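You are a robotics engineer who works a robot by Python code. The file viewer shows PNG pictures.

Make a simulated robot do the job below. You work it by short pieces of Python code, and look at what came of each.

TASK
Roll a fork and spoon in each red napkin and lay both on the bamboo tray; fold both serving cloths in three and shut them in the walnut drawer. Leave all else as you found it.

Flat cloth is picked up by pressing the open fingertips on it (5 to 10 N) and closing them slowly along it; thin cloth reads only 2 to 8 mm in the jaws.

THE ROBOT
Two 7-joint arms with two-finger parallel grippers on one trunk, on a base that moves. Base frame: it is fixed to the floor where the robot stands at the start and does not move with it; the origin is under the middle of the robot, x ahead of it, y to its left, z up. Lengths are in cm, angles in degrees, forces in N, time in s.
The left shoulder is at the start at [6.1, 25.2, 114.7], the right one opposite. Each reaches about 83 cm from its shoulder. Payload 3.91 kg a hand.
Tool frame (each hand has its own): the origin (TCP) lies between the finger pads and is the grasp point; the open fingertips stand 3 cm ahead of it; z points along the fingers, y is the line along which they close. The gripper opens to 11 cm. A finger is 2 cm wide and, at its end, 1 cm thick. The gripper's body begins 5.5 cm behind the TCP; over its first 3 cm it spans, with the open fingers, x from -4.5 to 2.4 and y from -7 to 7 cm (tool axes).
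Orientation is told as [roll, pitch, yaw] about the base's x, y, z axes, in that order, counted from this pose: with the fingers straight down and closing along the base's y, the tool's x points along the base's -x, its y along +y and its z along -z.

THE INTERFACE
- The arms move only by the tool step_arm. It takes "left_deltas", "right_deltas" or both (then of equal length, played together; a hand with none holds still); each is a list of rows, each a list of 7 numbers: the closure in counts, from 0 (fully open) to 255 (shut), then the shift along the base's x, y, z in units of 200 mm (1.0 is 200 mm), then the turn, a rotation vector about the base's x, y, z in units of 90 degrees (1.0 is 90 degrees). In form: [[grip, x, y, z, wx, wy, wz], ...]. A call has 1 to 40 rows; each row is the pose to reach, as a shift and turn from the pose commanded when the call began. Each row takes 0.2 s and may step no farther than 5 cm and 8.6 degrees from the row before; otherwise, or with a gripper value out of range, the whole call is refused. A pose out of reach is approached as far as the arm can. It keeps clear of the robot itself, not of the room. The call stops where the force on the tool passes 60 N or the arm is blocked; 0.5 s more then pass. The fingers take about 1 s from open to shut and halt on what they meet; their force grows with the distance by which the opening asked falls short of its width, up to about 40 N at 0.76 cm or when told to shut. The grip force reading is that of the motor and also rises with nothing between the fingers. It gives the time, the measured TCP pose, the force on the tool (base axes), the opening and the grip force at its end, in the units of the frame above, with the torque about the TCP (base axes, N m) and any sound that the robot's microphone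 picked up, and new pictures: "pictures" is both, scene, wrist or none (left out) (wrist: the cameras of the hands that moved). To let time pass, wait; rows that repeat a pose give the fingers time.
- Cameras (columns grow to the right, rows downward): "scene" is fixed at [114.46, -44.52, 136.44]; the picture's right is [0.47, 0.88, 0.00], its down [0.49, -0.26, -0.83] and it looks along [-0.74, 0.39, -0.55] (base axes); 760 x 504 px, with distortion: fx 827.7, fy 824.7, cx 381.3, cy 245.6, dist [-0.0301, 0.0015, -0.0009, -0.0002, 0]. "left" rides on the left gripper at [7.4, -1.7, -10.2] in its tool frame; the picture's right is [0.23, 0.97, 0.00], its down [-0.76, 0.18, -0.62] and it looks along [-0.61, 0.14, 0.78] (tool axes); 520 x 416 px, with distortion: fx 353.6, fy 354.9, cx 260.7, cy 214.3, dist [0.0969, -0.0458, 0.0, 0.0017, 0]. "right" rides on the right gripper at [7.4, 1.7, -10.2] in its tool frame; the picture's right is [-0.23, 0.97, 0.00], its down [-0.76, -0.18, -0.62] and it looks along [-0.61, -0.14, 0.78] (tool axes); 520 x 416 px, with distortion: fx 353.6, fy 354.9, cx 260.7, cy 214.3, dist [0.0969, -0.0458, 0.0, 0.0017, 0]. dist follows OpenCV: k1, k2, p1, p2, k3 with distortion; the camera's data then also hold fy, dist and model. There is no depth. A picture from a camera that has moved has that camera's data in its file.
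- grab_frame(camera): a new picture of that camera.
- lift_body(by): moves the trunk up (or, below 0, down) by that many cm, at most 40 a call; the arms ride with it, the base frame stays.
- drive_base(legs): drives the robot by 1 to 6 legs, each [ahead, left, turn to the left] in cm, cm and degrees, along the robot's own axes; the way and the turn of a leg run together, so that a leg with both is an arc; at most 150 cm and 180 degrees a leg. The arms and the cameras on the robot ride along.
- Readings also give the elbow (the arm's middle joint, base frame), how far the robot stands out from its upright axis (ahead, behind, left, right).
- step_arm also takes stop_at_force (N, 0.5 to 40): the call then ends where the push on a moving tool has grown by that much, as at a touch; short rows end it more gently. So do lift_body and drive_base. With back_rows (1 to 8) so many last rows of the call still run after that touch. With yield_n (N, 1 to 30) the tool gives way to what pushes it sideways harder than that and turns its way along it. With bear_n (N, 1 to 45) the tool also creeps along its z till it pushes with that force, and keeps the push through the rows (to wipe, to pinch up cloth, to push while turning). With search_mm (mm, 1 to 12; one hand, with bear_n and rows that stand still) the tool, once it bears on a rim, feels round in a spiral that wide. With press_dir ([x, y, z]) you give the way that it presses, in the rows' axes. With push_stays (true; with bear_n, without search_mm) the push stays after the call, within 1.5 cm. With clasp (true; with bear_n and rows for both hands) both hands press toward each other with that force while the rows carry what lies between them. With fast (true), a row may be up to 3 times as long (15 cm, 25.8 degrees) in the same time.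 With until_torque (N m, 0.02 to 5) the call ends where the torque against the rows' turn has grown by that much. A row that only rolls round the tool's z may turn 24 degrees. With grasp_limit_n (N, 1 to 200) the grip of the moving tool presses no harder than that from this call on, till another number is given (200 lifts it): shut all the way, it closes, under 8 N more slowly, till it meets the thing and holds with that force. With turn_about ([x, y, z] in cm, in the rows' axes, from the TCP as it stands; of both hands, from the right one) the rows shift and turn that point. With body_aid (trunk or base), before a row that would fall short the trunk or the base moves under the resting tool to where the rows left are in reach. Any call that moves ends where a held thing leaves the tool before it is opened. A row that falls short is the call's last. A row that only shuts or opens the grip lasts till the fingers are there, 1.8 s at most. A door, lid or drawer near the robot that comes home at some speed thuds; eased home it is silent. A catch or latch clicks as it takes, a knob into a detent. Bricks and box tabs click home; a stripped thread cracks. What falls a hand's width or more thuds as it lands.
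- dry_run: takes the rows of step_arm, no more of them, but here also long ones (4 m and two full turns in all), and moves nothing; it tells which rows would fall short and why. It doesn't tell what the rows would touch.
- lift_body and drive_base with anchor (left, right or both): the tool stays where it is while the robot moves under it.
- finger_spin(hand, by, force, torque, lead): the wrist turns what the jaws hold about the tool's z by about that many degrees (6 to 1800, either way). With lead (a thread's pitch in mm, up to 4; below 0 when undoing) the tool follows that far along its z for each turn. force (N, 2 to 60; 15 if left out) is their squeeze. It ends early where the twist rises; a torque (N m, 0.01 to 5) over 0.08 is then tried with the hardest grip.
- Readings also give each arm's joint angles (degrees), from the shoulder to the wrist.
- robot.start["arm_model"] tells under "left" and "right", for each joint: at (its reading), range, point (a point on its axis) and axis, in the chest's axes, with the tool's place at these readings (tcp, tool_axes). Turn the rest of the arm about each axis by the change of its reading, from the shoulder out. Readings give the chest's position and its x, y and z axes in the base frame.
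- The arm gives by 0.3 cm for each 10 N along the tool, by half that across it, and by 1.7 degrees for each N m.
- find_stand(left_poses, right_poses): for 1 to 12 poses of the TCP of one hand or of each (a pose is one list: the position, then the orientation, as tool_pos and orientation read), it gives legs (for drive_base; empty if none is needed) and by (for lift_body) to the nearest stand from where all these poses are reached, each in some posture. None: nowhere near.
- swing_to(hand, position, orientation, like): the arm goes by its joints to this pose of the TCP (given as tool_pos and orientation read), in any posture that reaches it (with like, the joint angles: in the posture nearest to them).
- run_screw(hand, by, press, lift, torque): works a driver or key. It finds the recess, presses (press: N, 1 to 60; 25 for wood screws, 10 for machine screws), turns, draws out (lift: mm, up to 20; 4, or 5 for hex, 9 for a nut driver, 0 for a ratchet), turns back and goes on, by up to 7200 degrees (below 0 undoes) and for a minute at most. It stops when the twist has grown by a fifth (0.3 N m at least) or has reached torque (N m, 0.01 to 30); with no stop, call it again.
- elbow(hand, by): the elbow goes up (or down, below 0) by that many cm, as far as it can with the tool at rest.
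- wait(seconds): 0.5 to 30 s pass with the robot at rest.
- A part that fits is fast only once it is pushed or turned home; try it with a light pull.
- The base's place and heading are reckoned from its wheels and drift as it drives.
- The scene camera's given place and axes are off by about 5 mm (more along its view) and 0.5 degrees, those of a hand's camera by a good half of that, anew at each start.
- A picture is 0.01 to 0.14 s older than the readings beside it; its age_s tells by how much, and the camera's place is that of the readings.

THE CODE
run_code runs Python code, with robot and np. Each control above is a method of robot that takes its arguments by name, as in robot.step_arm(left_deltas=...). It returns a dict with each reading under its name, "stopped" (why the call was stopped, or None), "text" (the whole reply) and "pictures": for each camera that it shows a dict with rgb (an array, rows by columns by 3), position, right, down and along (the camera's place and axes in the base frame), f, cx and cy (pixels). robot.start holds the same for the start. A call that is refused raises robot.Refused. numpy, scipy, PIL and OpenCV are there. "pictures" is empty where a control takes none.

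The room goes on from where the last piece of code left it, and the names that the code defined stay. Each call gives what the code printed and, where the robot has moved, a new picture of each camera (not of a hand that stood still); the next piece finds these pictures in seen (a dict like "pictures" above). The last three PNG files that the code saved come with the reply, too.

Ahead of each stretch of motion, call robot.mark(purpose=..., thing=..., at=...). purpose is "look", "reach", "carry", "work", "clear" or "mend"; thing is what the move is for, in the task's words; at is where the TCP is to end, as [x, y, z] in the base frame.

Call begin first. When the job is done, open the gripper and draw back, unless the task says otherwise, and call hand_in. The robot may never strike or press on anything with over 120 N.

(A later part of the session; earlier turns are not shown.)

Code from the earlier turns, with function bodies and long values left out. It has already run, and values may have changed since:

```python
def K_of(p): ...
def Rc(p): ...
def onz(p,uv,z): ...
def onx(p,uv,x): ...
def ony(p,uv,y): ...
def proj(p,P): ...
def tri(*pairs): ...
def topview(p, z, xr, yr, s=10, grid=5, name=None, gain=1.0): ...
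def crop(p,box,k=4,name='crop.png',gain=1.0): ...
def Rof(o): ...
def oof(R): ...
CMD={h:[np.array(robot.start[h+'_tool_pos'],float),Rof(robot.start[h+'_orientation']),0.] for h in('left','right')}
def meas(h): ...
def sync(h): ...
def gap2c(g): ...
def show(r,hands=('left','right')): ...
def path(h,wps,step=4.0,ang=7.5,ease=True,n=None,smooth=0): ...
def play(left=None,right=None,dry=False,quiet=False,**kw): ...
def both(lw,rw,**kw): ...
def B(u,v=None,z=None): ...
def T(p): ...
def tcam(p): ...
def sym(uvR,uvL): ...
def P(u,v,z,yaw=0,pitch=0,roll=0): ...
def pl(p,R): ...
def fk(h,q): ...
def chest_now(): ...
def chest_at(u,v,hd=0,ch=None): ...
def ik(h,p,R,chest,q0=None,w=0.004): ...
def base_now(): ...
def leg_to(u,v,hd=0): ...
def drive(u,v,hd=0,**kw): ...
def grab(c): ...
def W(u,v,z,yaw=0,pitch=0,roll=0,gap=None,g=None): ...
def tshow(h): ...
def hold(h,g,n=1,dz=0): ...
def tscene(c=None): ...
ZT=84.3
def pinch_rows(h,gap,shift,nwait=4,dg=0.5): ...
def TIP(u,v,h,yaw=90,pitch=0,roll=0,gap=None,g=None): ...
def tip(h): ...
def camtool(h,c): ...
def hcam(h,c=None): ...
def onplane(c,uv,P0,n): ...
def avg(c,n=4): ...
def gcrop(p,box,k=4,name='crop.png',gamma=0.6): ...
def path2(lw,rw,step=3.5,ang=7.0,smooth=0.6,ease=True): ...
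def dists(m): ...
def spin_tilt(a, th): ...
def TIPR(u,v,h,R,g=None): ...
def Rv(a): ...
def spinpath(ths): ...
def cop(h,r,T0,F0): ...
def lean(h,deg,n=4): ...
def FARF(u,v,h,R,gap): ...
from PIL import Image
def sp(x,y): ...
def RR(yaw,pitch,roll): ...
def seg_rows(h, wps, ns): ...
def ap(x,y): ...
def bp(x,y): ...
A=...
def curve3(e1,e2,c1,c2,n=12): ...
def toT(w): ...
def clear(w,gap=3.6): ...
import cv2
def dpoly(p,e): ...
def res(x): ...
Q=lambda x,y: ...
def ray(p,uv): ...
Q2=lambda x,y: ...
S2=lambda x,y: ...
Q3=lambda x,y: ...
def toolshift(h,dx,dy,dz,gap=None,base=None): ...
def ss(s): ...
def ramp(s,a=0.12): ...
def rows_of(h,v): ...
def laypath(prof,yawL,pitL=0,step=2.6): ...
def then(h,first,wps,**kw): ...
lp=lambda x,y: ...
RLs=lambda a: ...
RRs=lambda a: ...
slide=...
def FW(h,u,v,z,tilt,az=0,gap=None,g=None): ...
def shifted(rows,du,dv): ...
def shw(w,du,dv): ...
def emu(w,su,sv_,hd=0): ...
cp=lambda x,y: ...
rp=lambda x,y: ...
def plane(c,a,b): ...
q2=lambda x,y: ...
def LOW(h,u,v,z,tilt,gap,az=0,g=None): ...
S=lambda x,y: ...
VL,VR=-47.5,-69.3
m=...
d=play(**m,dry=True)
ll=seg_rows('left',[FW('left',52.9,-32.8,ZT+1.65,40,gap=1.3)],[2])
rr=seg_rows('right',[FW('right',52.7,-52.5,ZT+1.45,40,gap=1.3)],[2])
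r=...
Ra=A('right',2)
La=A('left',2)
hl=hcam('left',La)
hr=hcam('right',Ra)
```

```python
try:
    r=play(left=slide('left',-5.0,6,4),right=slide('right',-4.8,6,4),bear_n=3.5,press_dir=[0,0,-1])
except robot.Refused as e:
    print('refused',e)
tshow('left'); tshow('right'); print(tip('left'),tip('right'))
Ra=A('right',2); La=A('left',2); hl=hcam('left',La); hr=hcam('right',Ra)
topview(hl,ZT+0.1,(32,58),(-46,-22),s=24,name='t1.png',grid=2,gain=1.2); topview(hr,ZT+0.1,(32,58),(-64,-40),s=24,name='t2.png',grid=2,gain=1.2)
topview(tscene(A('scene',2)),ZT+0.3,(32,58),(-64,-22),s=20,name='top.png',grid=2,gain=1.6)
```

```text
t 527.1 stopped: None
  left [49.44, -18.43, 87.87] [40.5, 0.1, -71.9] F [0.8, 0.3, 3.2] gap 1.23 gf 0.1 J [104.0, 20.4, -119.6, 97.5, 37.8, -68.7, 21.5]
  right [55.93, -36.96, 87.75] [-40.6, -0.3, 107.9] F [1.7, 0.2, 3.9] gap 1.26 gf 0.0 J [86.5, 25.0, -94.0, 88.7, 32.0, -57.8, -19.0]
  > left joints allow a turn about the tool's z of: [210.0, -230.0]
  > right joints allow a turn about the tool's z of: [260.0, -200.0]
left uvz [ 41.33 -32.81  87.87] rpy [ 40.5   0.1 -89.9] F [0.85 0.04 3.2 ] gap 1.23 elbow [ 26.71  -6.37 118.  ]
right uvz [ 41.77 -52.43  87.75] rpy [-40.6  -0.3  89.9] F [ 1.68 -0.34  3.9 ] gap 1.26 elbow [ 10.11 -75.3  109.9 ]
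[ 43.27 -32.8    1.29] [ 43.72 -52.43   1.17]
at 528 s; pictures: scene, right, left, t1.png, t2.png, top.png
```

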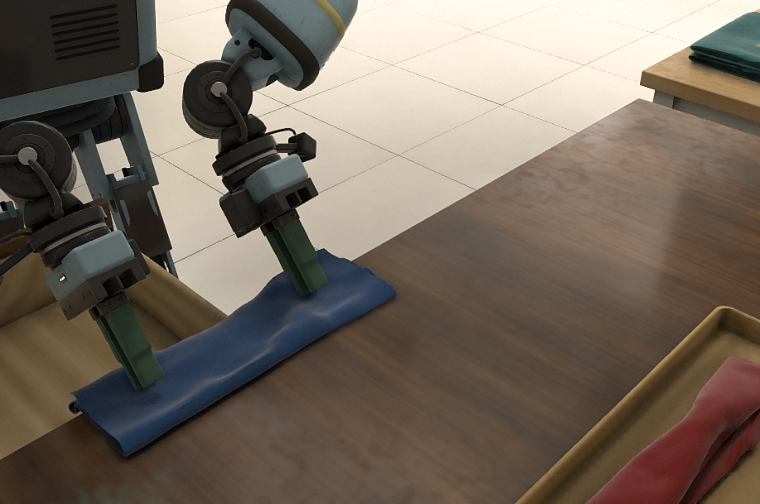

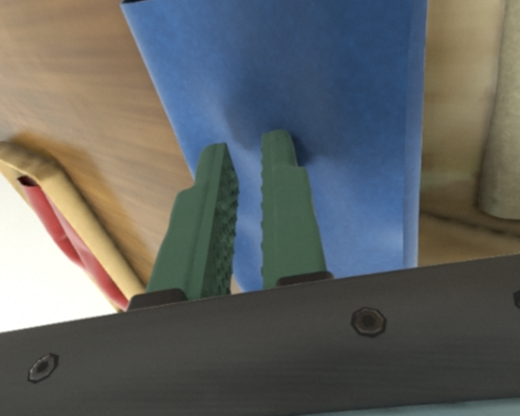

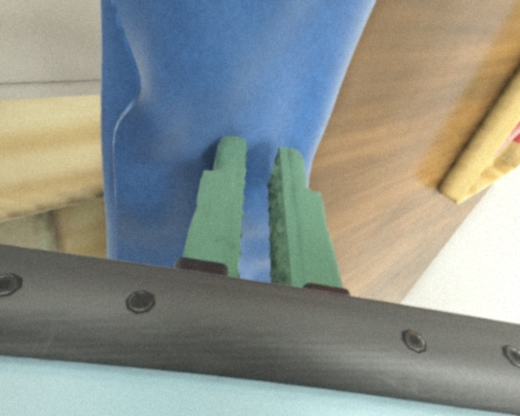

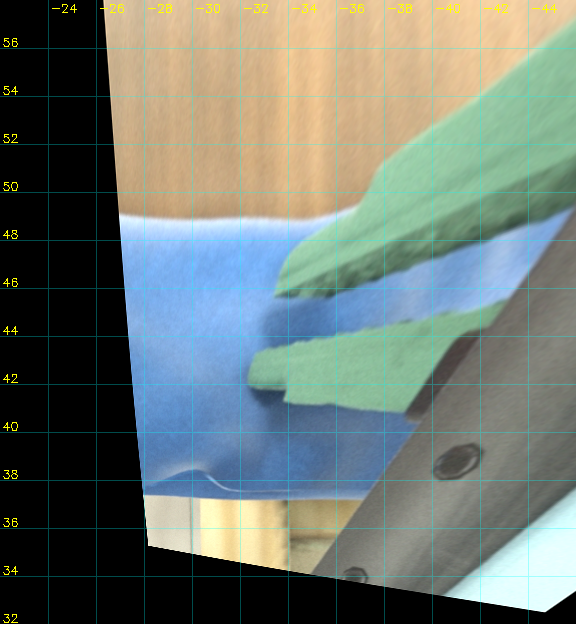

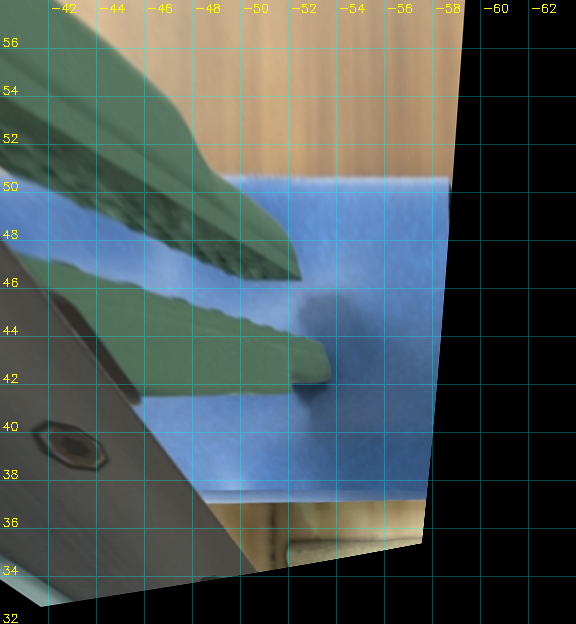

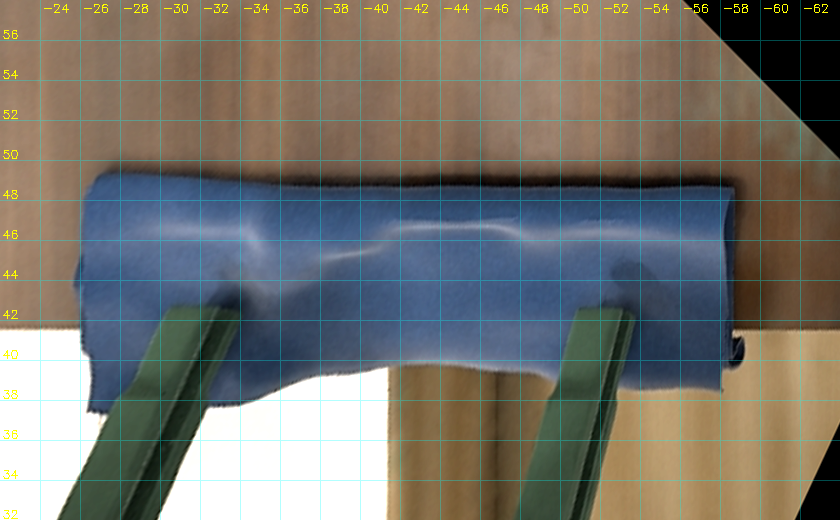

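```python
sync('left')
ll=path('left',[FW('left',42.6,-32.8,87.6,42,gap=2),FW('left',36.5,-32.4,88.0,54,gap=6),FW('left',35,-32.2,85.0,60,gap=7)],step=2.6,ang=6,smooth=0.5)
print([round(min(clear(w,7).values())+ZT,1) for w in ll]); d=play(left=ll,dry=True)
if 'every row' in d['text']:
    robot.mark(purpose='reach',thing='blue serving cloth (overhanging side)',at=list(map(float,FW('left',40,-32.2,84.7,60)[0])))
    r=play(left=ll); tshow('left'); tshow('right')
    La2=A('left',3); hl2=hcam('left',La2); gcrop(La2,(60,0,460,320),k=2,name='l.png',gamma=0.7)
    sa=A('scene',3); gcrop(sa,(40,200,420,480),k=3,name='s1.png',gamma=0.55)
```

```text
[np.float64(83.7), np.float64(84.5), np.float64(84.4), np.float64(84.3), np.float64(83.2), np.float64(81.8), np.float64(81.1)]
7 rows: every row is in reach
t 529.6 stopped: None
  left [40.74, -20.66, 86.33] [59.7, 0.0, -71.8] F [-0.1, -0.1, 0.1] gap 7.09 gf 0.0 J [97.0, 14.9, -128.3, 111.3, 13.1, -95.2, 42.8]
  > left joints allow a turn about the tool's z of: [230.0, -210.0]
left uvz [ 32.36 -32.24  86.33] rpy [ 59.7   0.  -89.8] F [-0.13 -0.06  0.1 ] gap 7.09 elbow [ 26.16  -9.13 113.58]
right uvz [ 41.78 -52.44  87.74] rpy [-40.5  -0.3  89.9] F [ 1.36 -0.34  4.6 ] gap 1.26 elbow [ 10.14 -75.32 110.01]
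at 530 s; pictures: scene, left, l.png, s1.png
```

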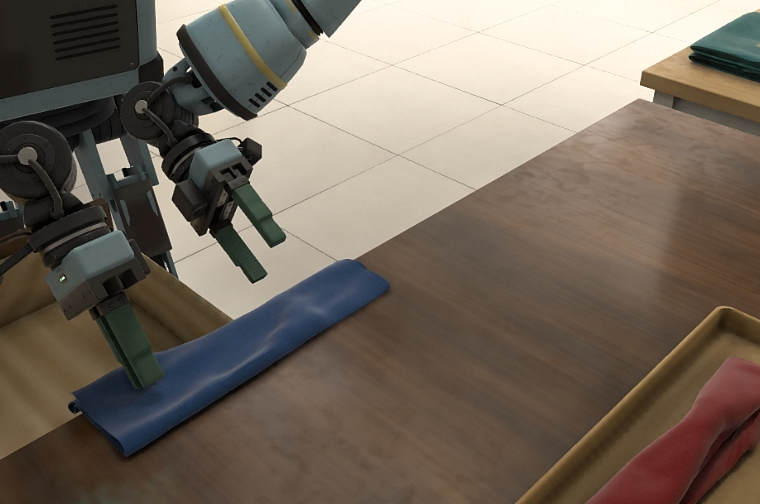

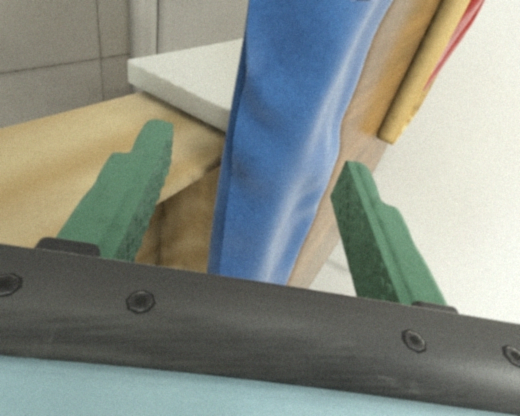

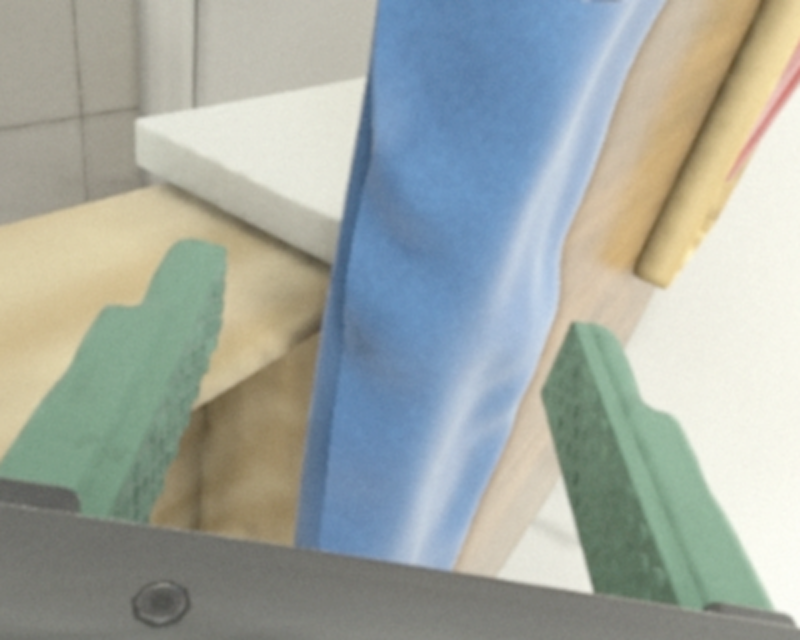

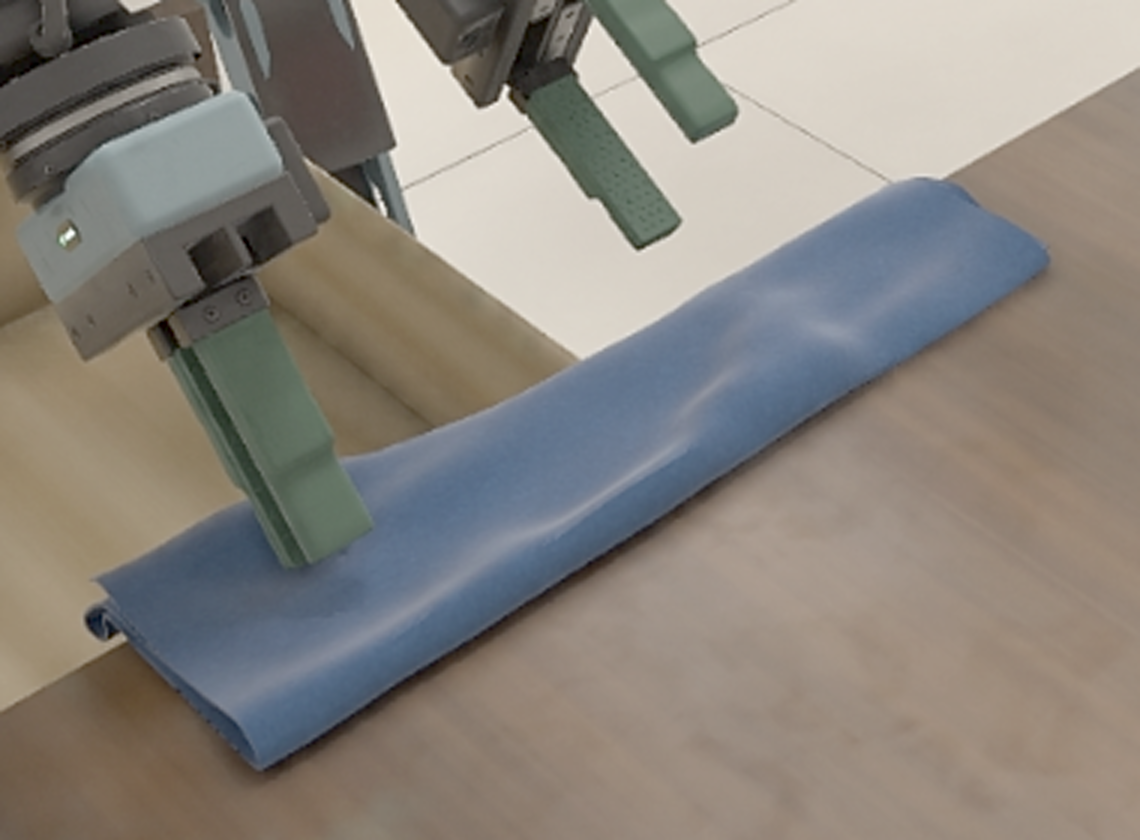

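```python
q2=lambda x,y:(60+x/2-.25,y/2-.25); ts=tscene(sa); print(hl2['position'])
for uv in [(378,2),(355,150),(330,290),(297,545)]:
    print(uv,[np.round(onx(hl2,q2(*uv),u0),1).tolist() for u0 in (37.5,38.3,39.1,39.9)])
print('flap edge',[np.round(onx(hl2,q2(362,220),u0),1).tolist() for u0 in (37.5,38.3,39.1,39.9)])
print('housing side front face',[np.round(onx(hl2,q2(*uv),41.0),1).tolist() for uv in[(137,120),(138,163),(340,220),(332,265)]])
print('drawer wall top',[np.round(onz(hl2,q2(*uv),79.3),1).tolist() for uv in[(195,408),(320,330)]],[np.round(ony(hl2,q2(*uv),-38.6),1).tolist() for uv in[(195,408),(320,330)]])
print('far fold',onz(ts,(40+1045/3,200+265/3),ZT+0.3),onz(ts,(40+265/3,200+770/3),ZT+0.3))
```

```text
[ 22.6  -25.03  90.06]
(378, 2) [[37.5, -27.5, 81.4], [38.3, -27.6, 81.0], [39.1, -27.8, 80.5], [39.9, -27.9, 80.0]]
(355, 150) [[37.5, -30.4, 81.5], [38.3, -30.7, 81.1], [39.1, -31.0, 80.6], [39.9, -31.3, 80.2]]
(330, 290) [[37.5, -34.1, 81.6], [38.3, -34.6, 81.1], [39.1, -35.0, 80.7], [39.9, -35.5, 80.2]]
(297, 545) [[37.5, -43.8, 82.2], [38.3, -44.8, 81.8], [39.1, -45.8, 81.3], [39.9, -46.8, 80.9]]
flap edge [[37.5, -31.9, 82.1], [38.3, -32.3, 81.7], [39.1, -32.6, 81.2], [39.9, -33.0, 80.8]]
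housing side front face [[41.0, -33.8, 71.2], [41.0, -35.3, 71.2], [41.0, -33.8, 79.5], [41.0, -35.3, 79.5]]
drawer wall top [[35.2, -38.2, 79.3], [41.3, -38.0, 79.3]] [[35.6, -38.6, 79.0], [42.2, -38.6, 78.8]]
far fold [ 48.04 -26.76  84.6 ] [ 48.82 -58.49  84.6 ]
at 530 s; pictures: none, as the robot has not moved
```

```python
V=-32.4
ll=seg_rows('left',[LOW('left',35.5,V,79.7,60,8.5),LOW('left',39.8,V,79.5,60,8.5)],[2,3])
print([round(clear(w,8.5)['body']+ZT,1) for w in ll]); d=play(left=ll,dry=True)
if 'every row' in d['text']:
    r=play(left=ll); tshow('left')
    La3=A('left',3); hl3=hcam('left',La3); gcrop(La3,(20,0,420,320),k=2,name='l.png',gamma=0.6)
```

```text
[np.float64(82.4), np.float64(81.6), np.float64(81.5), np.float64(81.4), np.float64(81.4)]
5 rows: every row is in reach
t 531.0 stopped: None
  left [47.39, -18.64, 84.47] [59.7, 0.0, -71.7] F [-0.2, 0.0, -0.1] gap 8.5 gf 0.1 J [94.7, 16.9, -125.1, 98.1, 11.1, -82.7, 36.8]
  > left joints allow a turn about the tool's z of: [230.0, -220.0]
left uvz [ 39.31 -32.37  84.47] rpy [ 59.7   0.  -89.7] F [-0.19  0.06 -0.1 ] gap 8.5 elbow [ 25.8   -7.95 112.7 ]
at 531 s; pictures: scene, left, l.png
```

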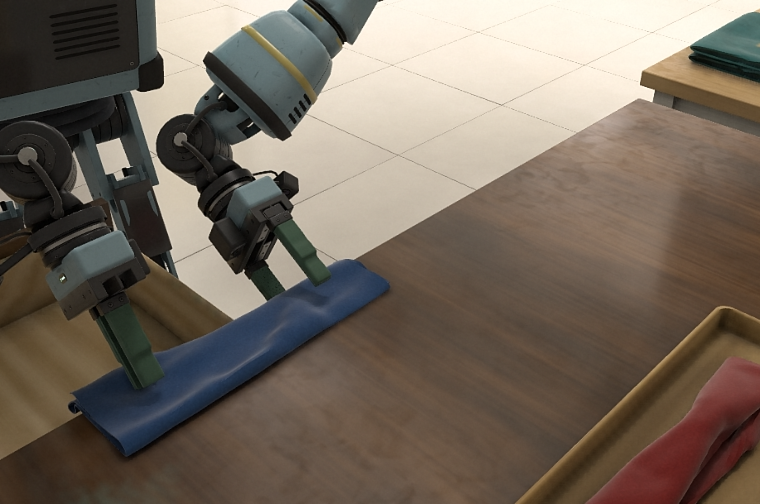

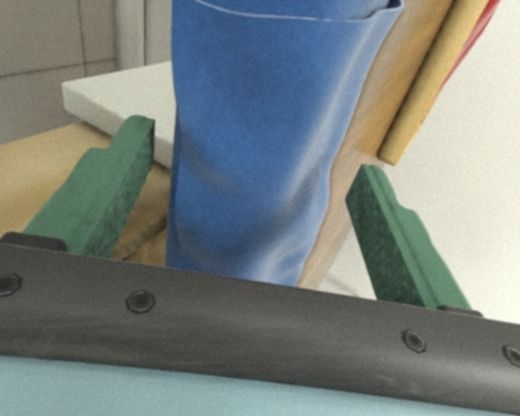

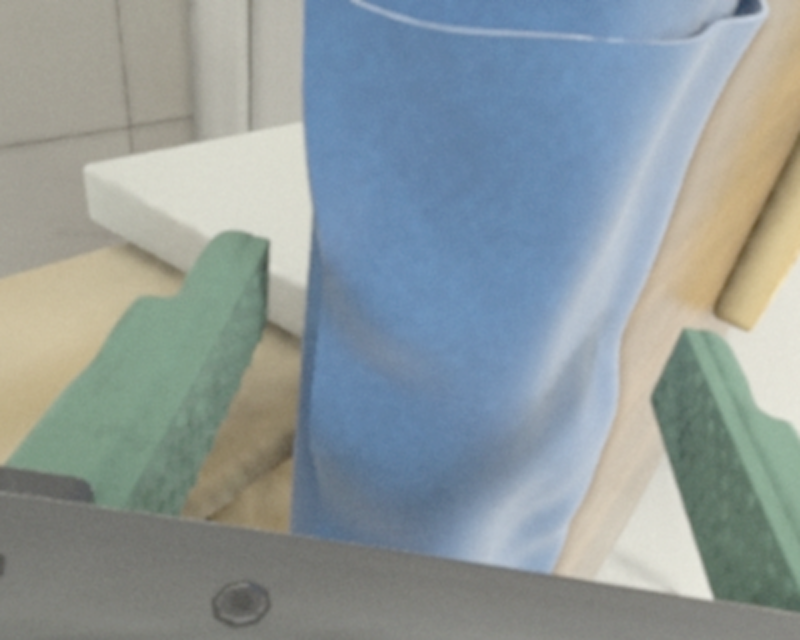

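```python
q3=lambda x,y:(20+x/2-.25,y/2-.25)
n1,k1=plane(hl2,q2(352,165),q2(328,300)); n2,k2=plane(hl3,q3(311,255),q3(295,450))
E=np.linalg.solve(np.array([n1,n2,[0,1,0]]),[k1,k2,V]); print(E,[np.round(onx(hl3,q3(303,340),u0),1).tolist() for u0 in (37.5,38.3,39.1,39.9)])
```

```text
[ 39.22 -32.4   80.55] [[37.5, -31.8, 81.9], [38.3, -32.4, 81.3], [39.1, -33.1, 80.6], [39.9, -33.8, 80.0]]
at 531 s; pictures: none, as the robot has not moved
```

```python
print('housing corner',tri((hl2,q2(137,120)),(hl3,q3(85,163))),tri((hl2,q2(138,163)),(hl3,q3(90,217))))
V=-32.0
wps=[(39.9,79.1,8.5),(41.0,79.1,8.5),(40.7,79.6,8.5),(39.6,80.3,8.0),(38.6,81.5,7.0),(38.0,83.0,5.5)]
ll=seg_rows('left',[LOW('left',u,V,z,60,g) for u,z,g in wps],[1,2,1,2,2,2])
d=play(left=ll,dry=True)
if 'every row' in d['text']:
    r=play(left=ll); tshow('left')
    La3=A('left',3); hl3=hcam('left',La3); gcrop(La3,(20,0,420,320),k=2,name='l.png',gamma=0.6)
    sa=A('scene',3); gcrop(sa,(200,200,420,360),k=4,name='s1.png',gamma=0.55)
```

```text
housing corner (array([ 43.75, -35.15,  68.33]), [0.02, 0.02]) (array([ 43.42, -36.6 ,  68.72]), [0.0, 0.0])
10 rows: every row is in reach
t 533.5 stopped: None
  left [44.84, -19.08, 86.65] [59.7, -0.1, -71.9] F [-0.3, 0.1, -0.2] gap 5.49 gf 0.1 J [96.8, 18.4, -124.8, 106.1, 11.9, -88.3, 37.2]
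  > left joints allow a turn about the tool's z of: [230.0, -220.0]
left uvz [ 36.75 -32.    86.65] rpy [ 59.7  -0.1 -89.9] F [-0.25  0.19 -0.2 ] gap 5.49 elbow [ 26.14  -7.24 113.71]
at 533 s; pictures: scene, left, l.png, s1.png
```

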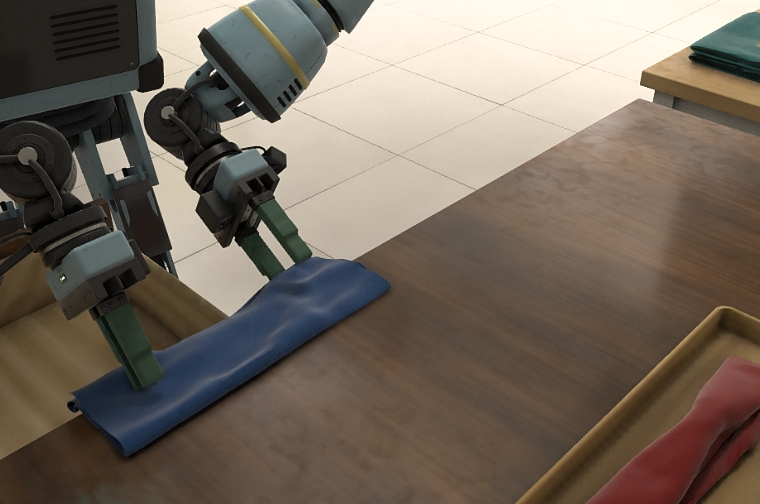

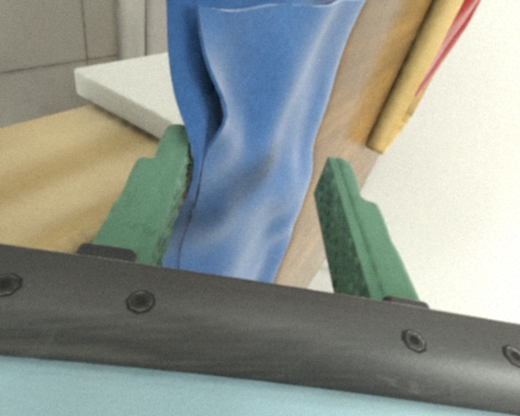

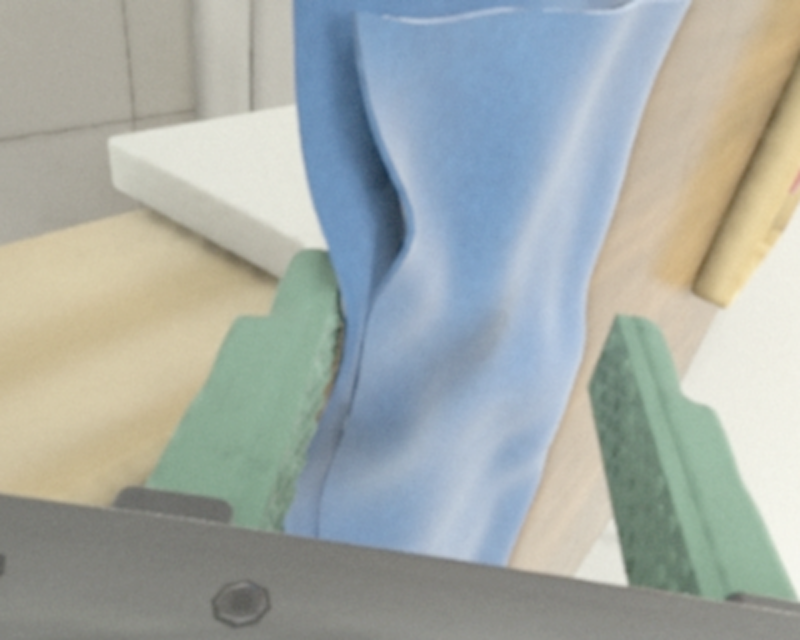

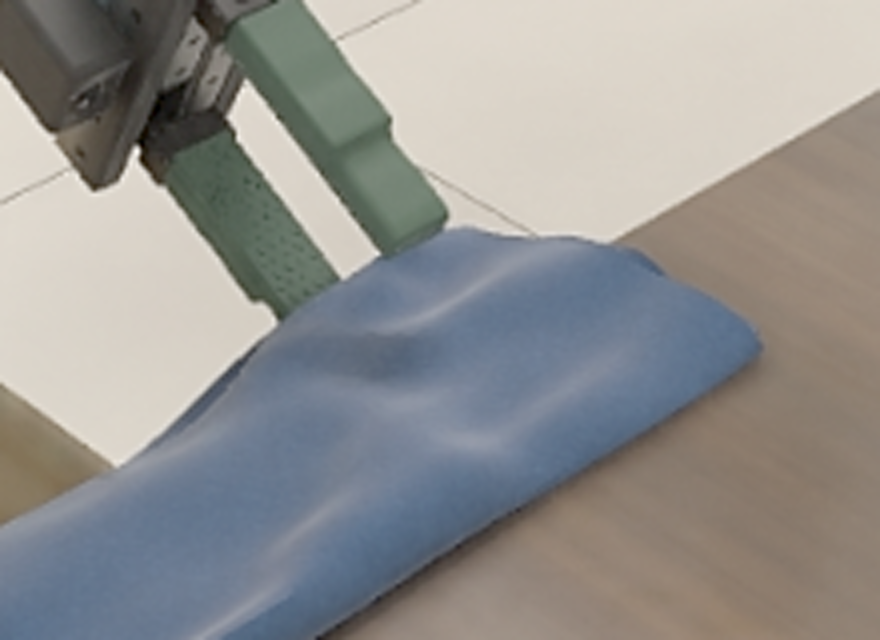

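```python
V=-32.3
wps=[(39.0,82.6,5.5),(40.1,82.2,5.5),(39.9,83.3,3.6)]
ll=seg_rows('left',[LOW('left',u,V,z,60,g) for u,z,g in wps],[2,2,2])
r=play(left=ll); tshow('left')
La3=A('left',3); gcrop(La3,(60,0,420,300),k=2,name='l0.png',gamma=0.6)
ll=seg_rows('left',[LOW('left',39.9,V,84.5,60,0.5,g=255)]*2,[4,2])
r=play(left=ll); tshow('left')
La3=A('left',3); gcrop(La3,(160,40,360,300),k=3,name='l.png',gamma=0.6)
sa=A('scene',3); gcrop(sa,(200,200,420,360),k=4,name='s1.png',gamma=0.55)
```

```text
t 535.1 stopped: None
  left [46.34, -18.95, 86.15] [59.8, -0.1, -71.9] F [-0.3, -0.3, -0.1] gap 3.55 gf 0.0 J [96.6, 17.6, -125.1, 102.5, 12.1, -85.5, 37.0]
  > left joints allow a turn about the tool's z of: [230.0, -220.0]
left uvz [ 38.22 -32.34  86.15] rpy [ 59.8  -0.1 -89.9] F [-0.38 -0.19 -0.1 ] gap 3.55 elbow [ 26.09  -7.74 113.7 ]
t 536.4 stopped: None
  left [45.64, -19.17, 86.14] [60.0, 0.2, -71.8] F [1.0, 0.1, 3.4] gap 0.64 gf 22.3 J [96.3, 17.4, -125.1, 103.5, 11.8, -87.0, 37.2]
  > left joints allow a turn about the tool's z of: [230.0, -220.0]
left uvz [ 37.48 -32.34  86.14] rpy [ 60.    0.2 -89.8] F [ 0.98 -0.21  3.4 ] gap 0.64 elbow [ 26.09  -7.75 113.48]
at 536 s; pictures: scene, left, l0.png, l.png, s1.png
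```

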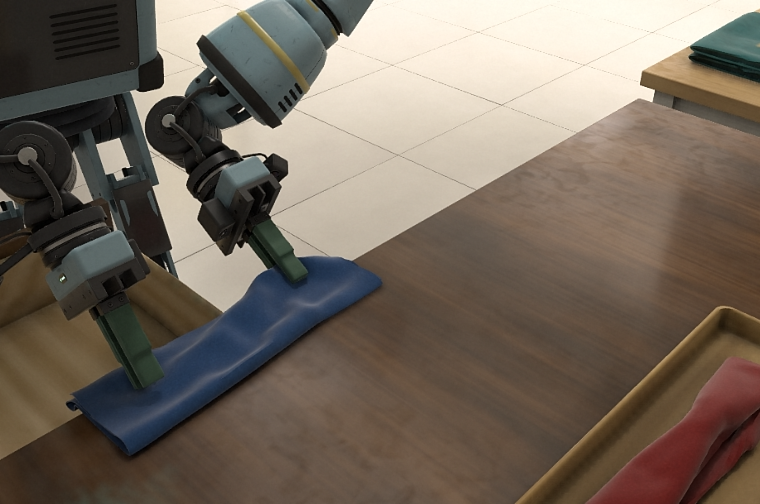

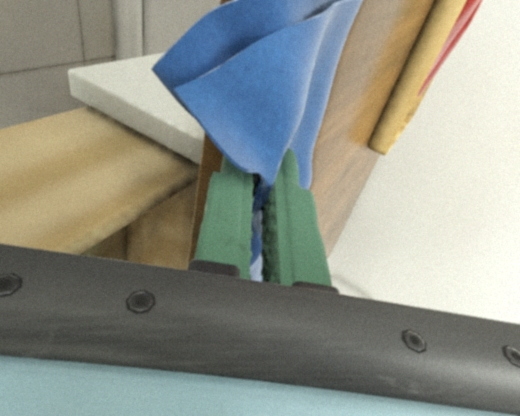

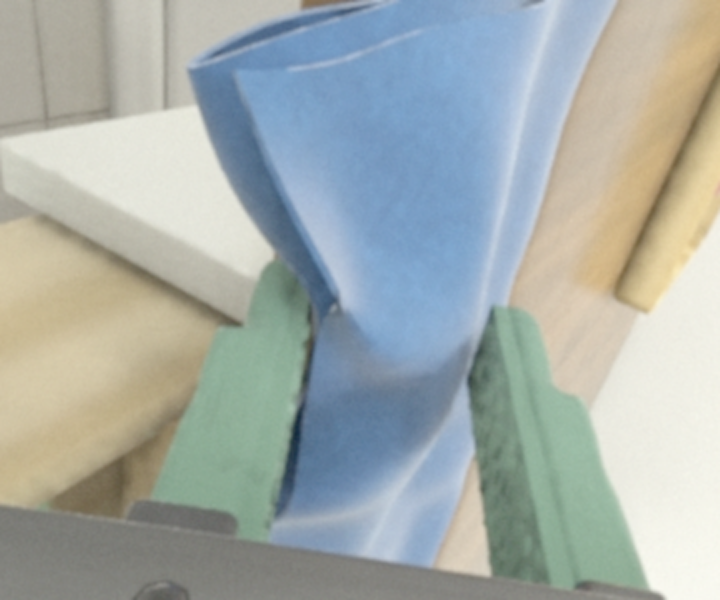

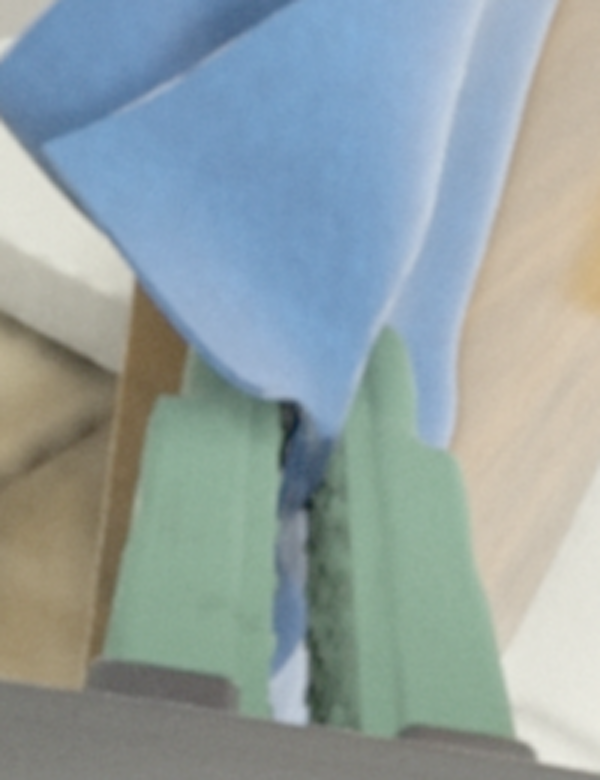

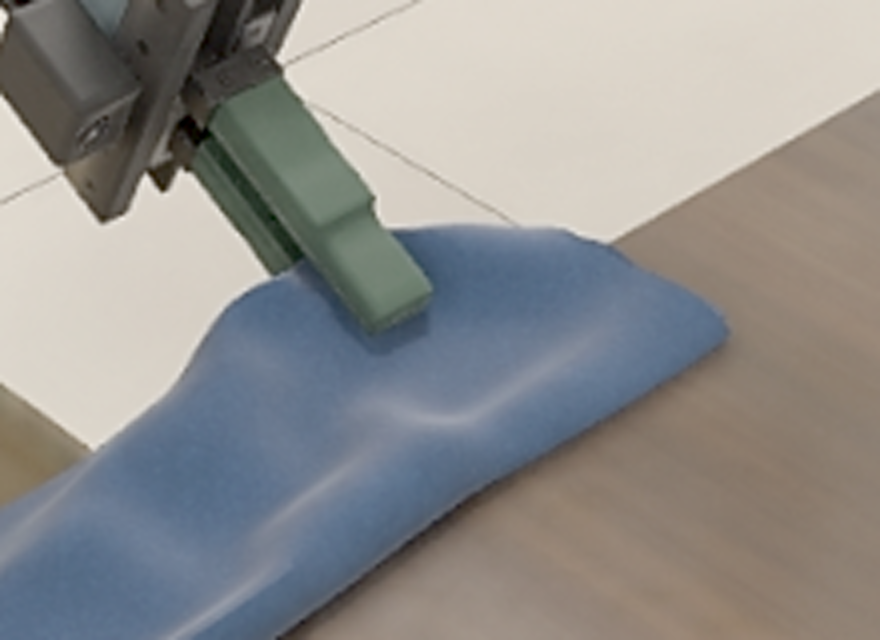

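```python
import inspect
tshow('left'); tshow('right')
print(CMD)
```

```text
left uvz [ 37.48 -32.34  86.14] rpy [ 60.    0.2 -89.8] F [ 0.98 -0.21  3.4 ] gap 0.64 elbow [ 26.09  -7.75 113.48]
right uvz [ 41.77 -52.43  87.73] rpy [-40.5  -0.3  89.9] F [ 1.46 -0.37  5.5 ] gap 1.26 elbow [ 10.15 -75.2  109.99]
{'left': [array([ 45.58, -19.15,  86.22]), array([[-0.31,  0.48,  0.82],
       [ 0.95,  0.15,  0.27],
       [-0.  ,  0.87, -0.5 ]]), 255.0], 'right': [array([ 55.93, -36.96,  87.75]), array([[ 0.31, -0.72,  0.62],
       [-0.95, -0.23,  0.2 ],
       [-0.01, -0.65, -0.76]]), np.float64(224.86363636363637)]}
at 536 s; pictures: none, as the robot has not moved
```

```python
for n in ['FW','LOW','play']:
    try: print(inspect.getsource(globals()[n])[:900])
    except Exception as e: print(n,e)
pl=A('left'); pr=A('right'); ps=A('scene')
gcrop(pl,(0,0,520,416),2,'l.png',0.7); gcrop(pr,(0,0,520,416),2,'r.png',0.7); gcrop(ps,(0,100,520,504),2,'s.png',0.8)
```

```text
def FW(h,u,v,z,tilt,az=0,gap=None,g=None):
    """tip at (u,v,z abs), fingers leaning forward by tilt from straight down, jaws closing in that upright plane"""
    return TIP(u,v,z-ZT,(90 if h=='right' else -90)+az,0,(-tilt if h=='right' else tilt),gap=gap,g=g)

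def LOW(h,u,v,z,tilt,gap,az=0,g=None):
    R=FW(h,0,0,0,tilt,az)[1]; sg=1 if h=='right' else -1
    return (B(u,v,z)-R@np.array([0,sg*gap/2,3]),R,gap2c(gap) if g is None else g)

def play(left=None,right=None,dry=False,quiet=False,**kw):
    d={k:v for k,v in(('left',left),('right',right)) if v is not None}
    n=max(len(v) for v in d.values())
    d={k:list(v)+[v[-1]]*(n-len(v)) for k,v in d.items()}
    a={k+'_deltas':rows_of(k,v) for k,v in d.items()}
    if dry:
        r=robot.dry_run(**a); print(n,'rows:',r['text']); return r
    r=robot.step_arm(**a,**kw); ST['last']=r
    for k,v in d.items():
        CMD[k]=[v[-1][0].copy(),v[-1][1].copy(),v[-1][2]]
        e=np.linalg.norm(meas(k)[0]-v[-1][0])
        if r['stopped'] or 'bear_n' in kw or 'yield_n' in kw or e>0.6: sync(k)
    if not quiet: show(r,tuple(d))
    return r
at 536 s; pictures: l.png, r.png, s.png
```

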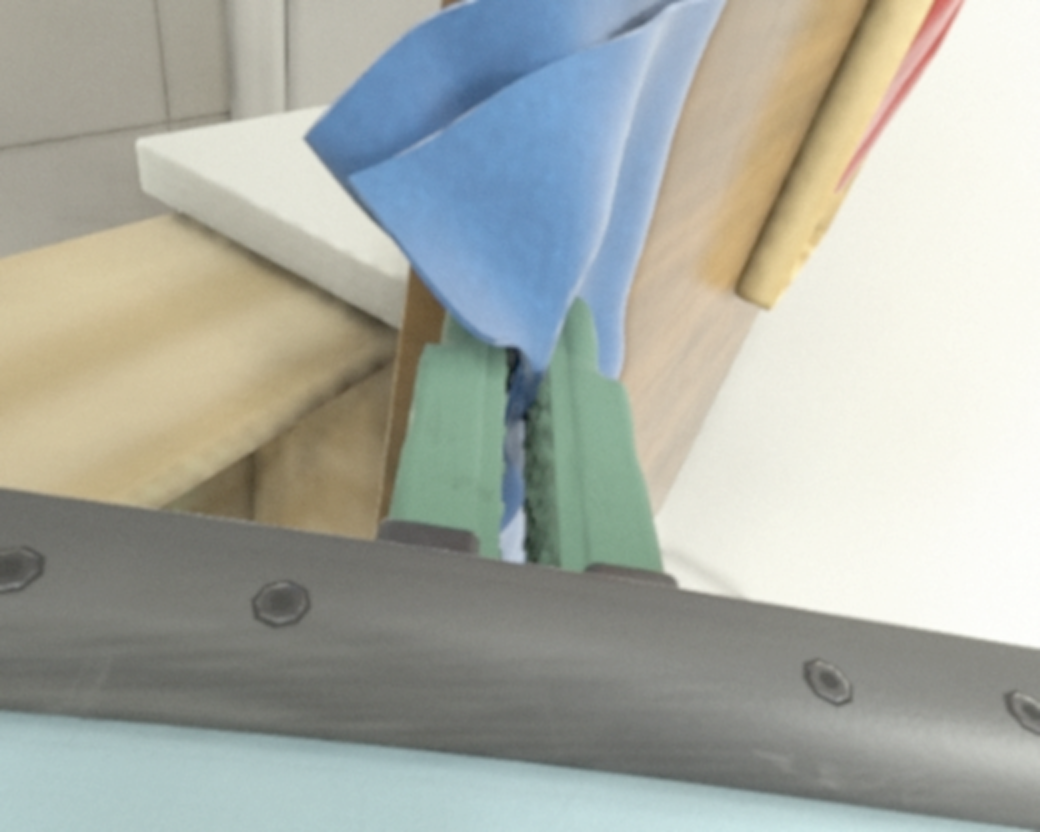

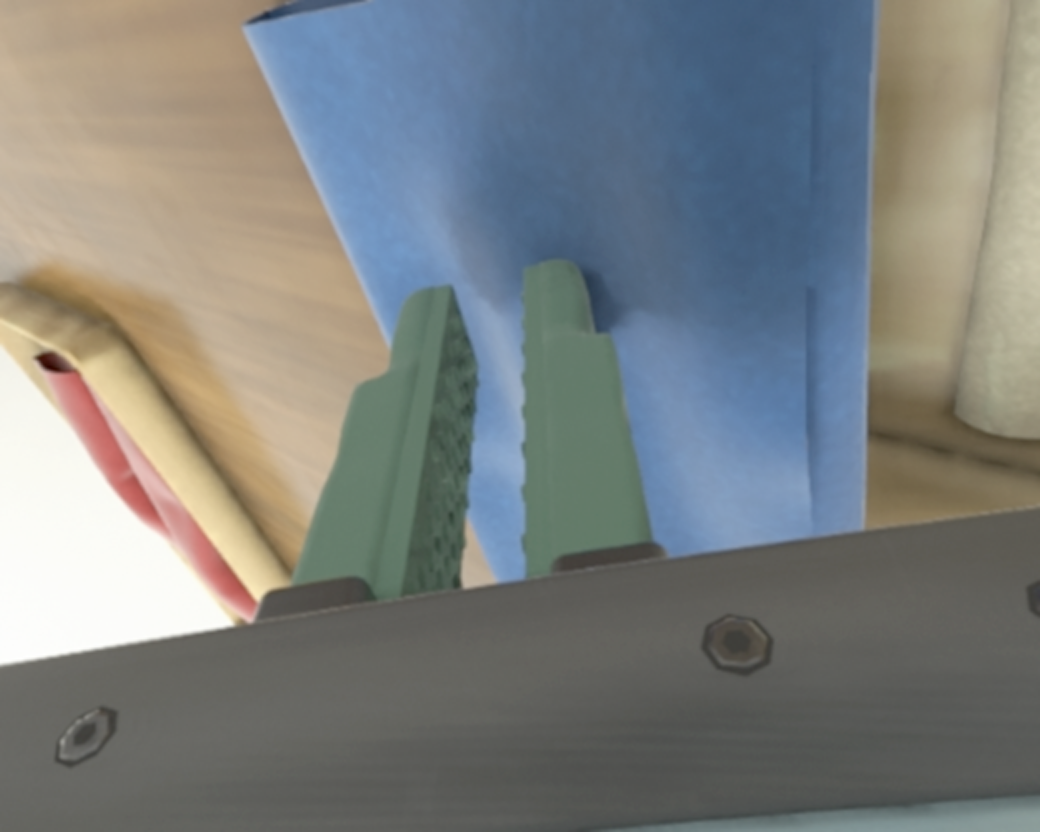

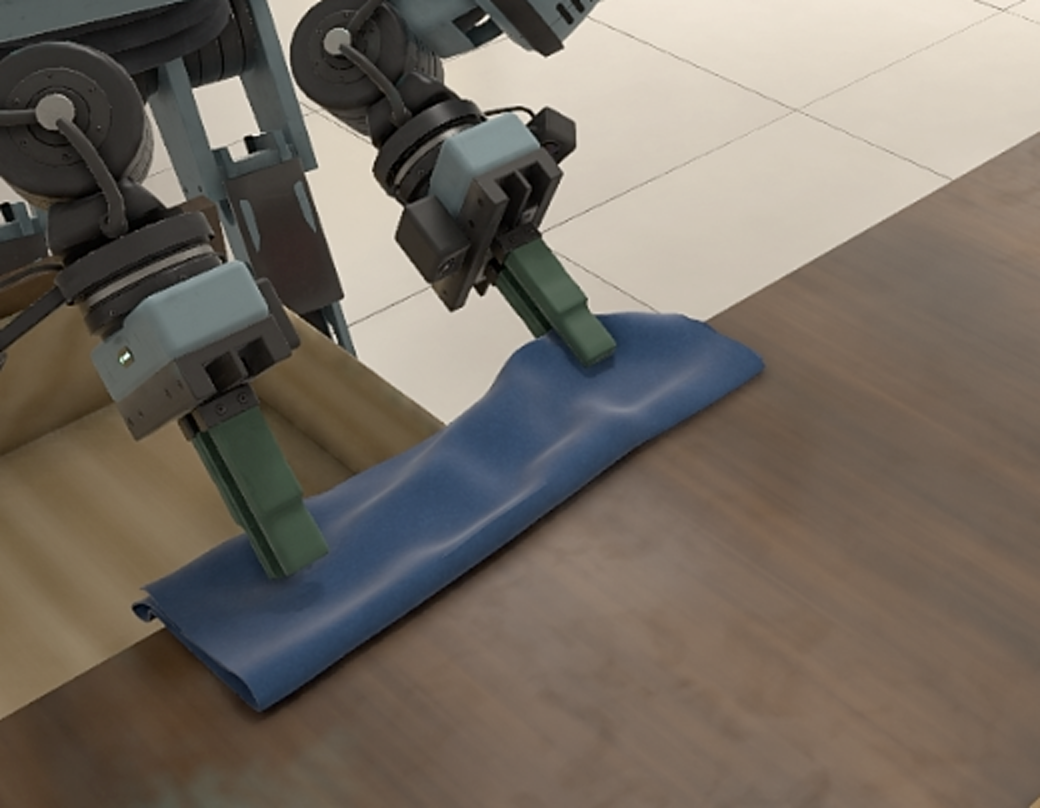

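```python
pl=A('left',8)
gcrop(pl,(170,110,350,300),5,'l.png',0.55)
ps=A('scene',8)
gcrop(ps,(180,210,400,340),5,'s.png',0.7)
gcrop(ps,(50,330,230,470),5,'s2.png',0.7)
```

```text
at 536 s; pictures: l.png, s.png, s2.png
```

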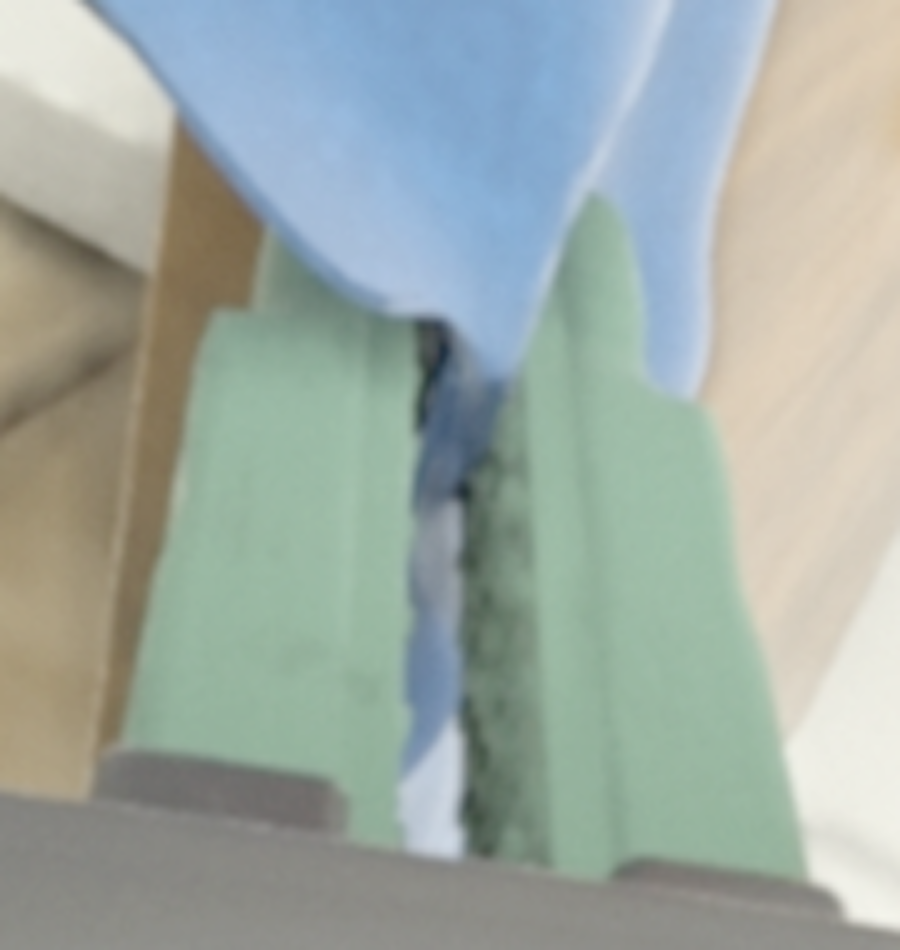

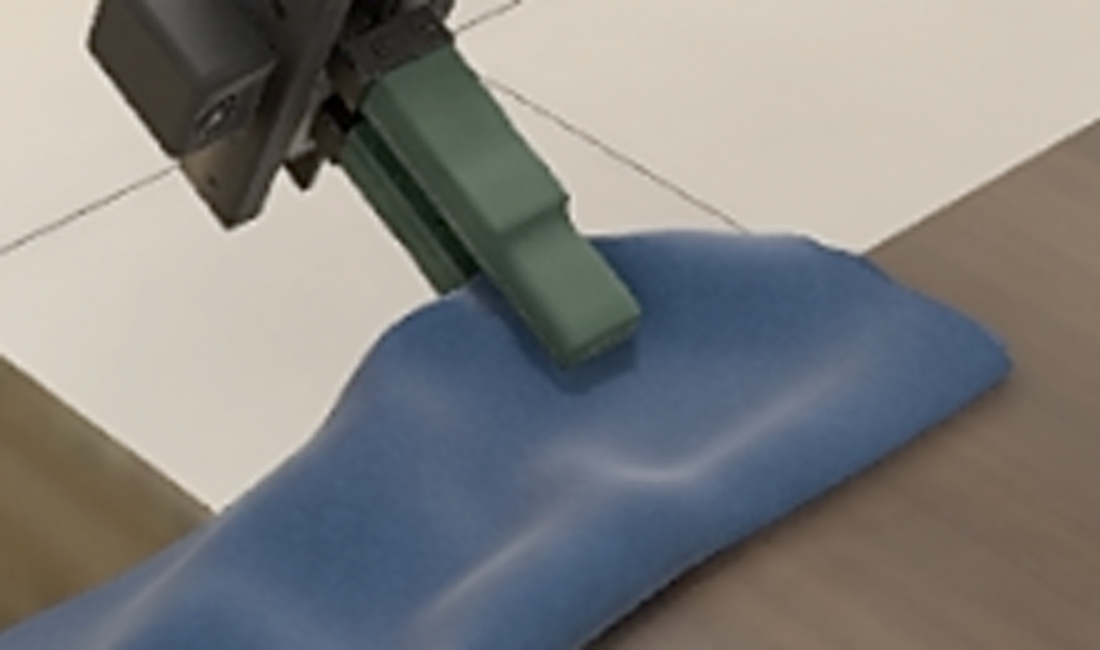

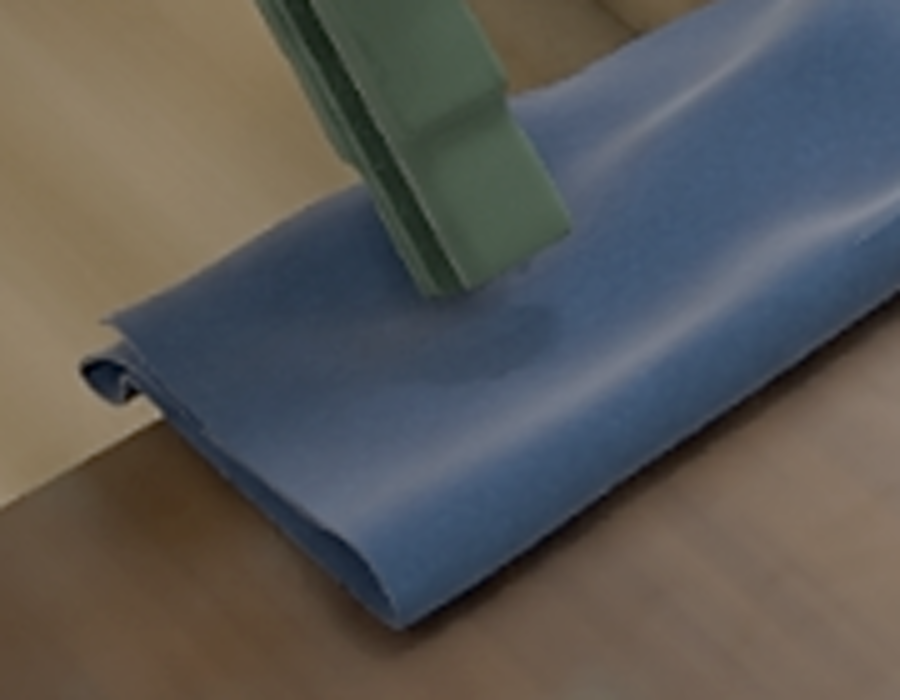

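```python
c=hcam('left',pl); p,R=meas('left')
box=(170,110,350,300);k=5
im=np.clip(pl['rgb'][box[1]:box[3],box[0]:box[2]].astype(float)/255,0,1)**0.55*255
im=cv2.resize(im.astype(np.uint8),None,fx=k,fy=k,interpolation=cv2.INTER_CUBIC)
for x,col in((1,(255,0,0)),(-1,(255,255,0))):
    for d in range(0,6):
        q=proj(c,T(p+R@np.array([x,0,3-d])))[0]
        a=(int((q[0]-box[0]+.5)*k),int((q[1]-box[1]+.5)*k)); cv2.circle(im,a,3,col,-1); cv2.putText(im,str(d),(a[0]+(8 if x>0 else -20),a[1]),0,0.5,col,1)
Image.fromarray(im).save('l.png')
cr=hcam('right',pr)
topview(tscene(ps),85.3,(32,54),(-64,-20),s=20,name='t.png',gain=1.4,grid=2);
```

```text
at 536 s; pictures: l.png, t.png
```

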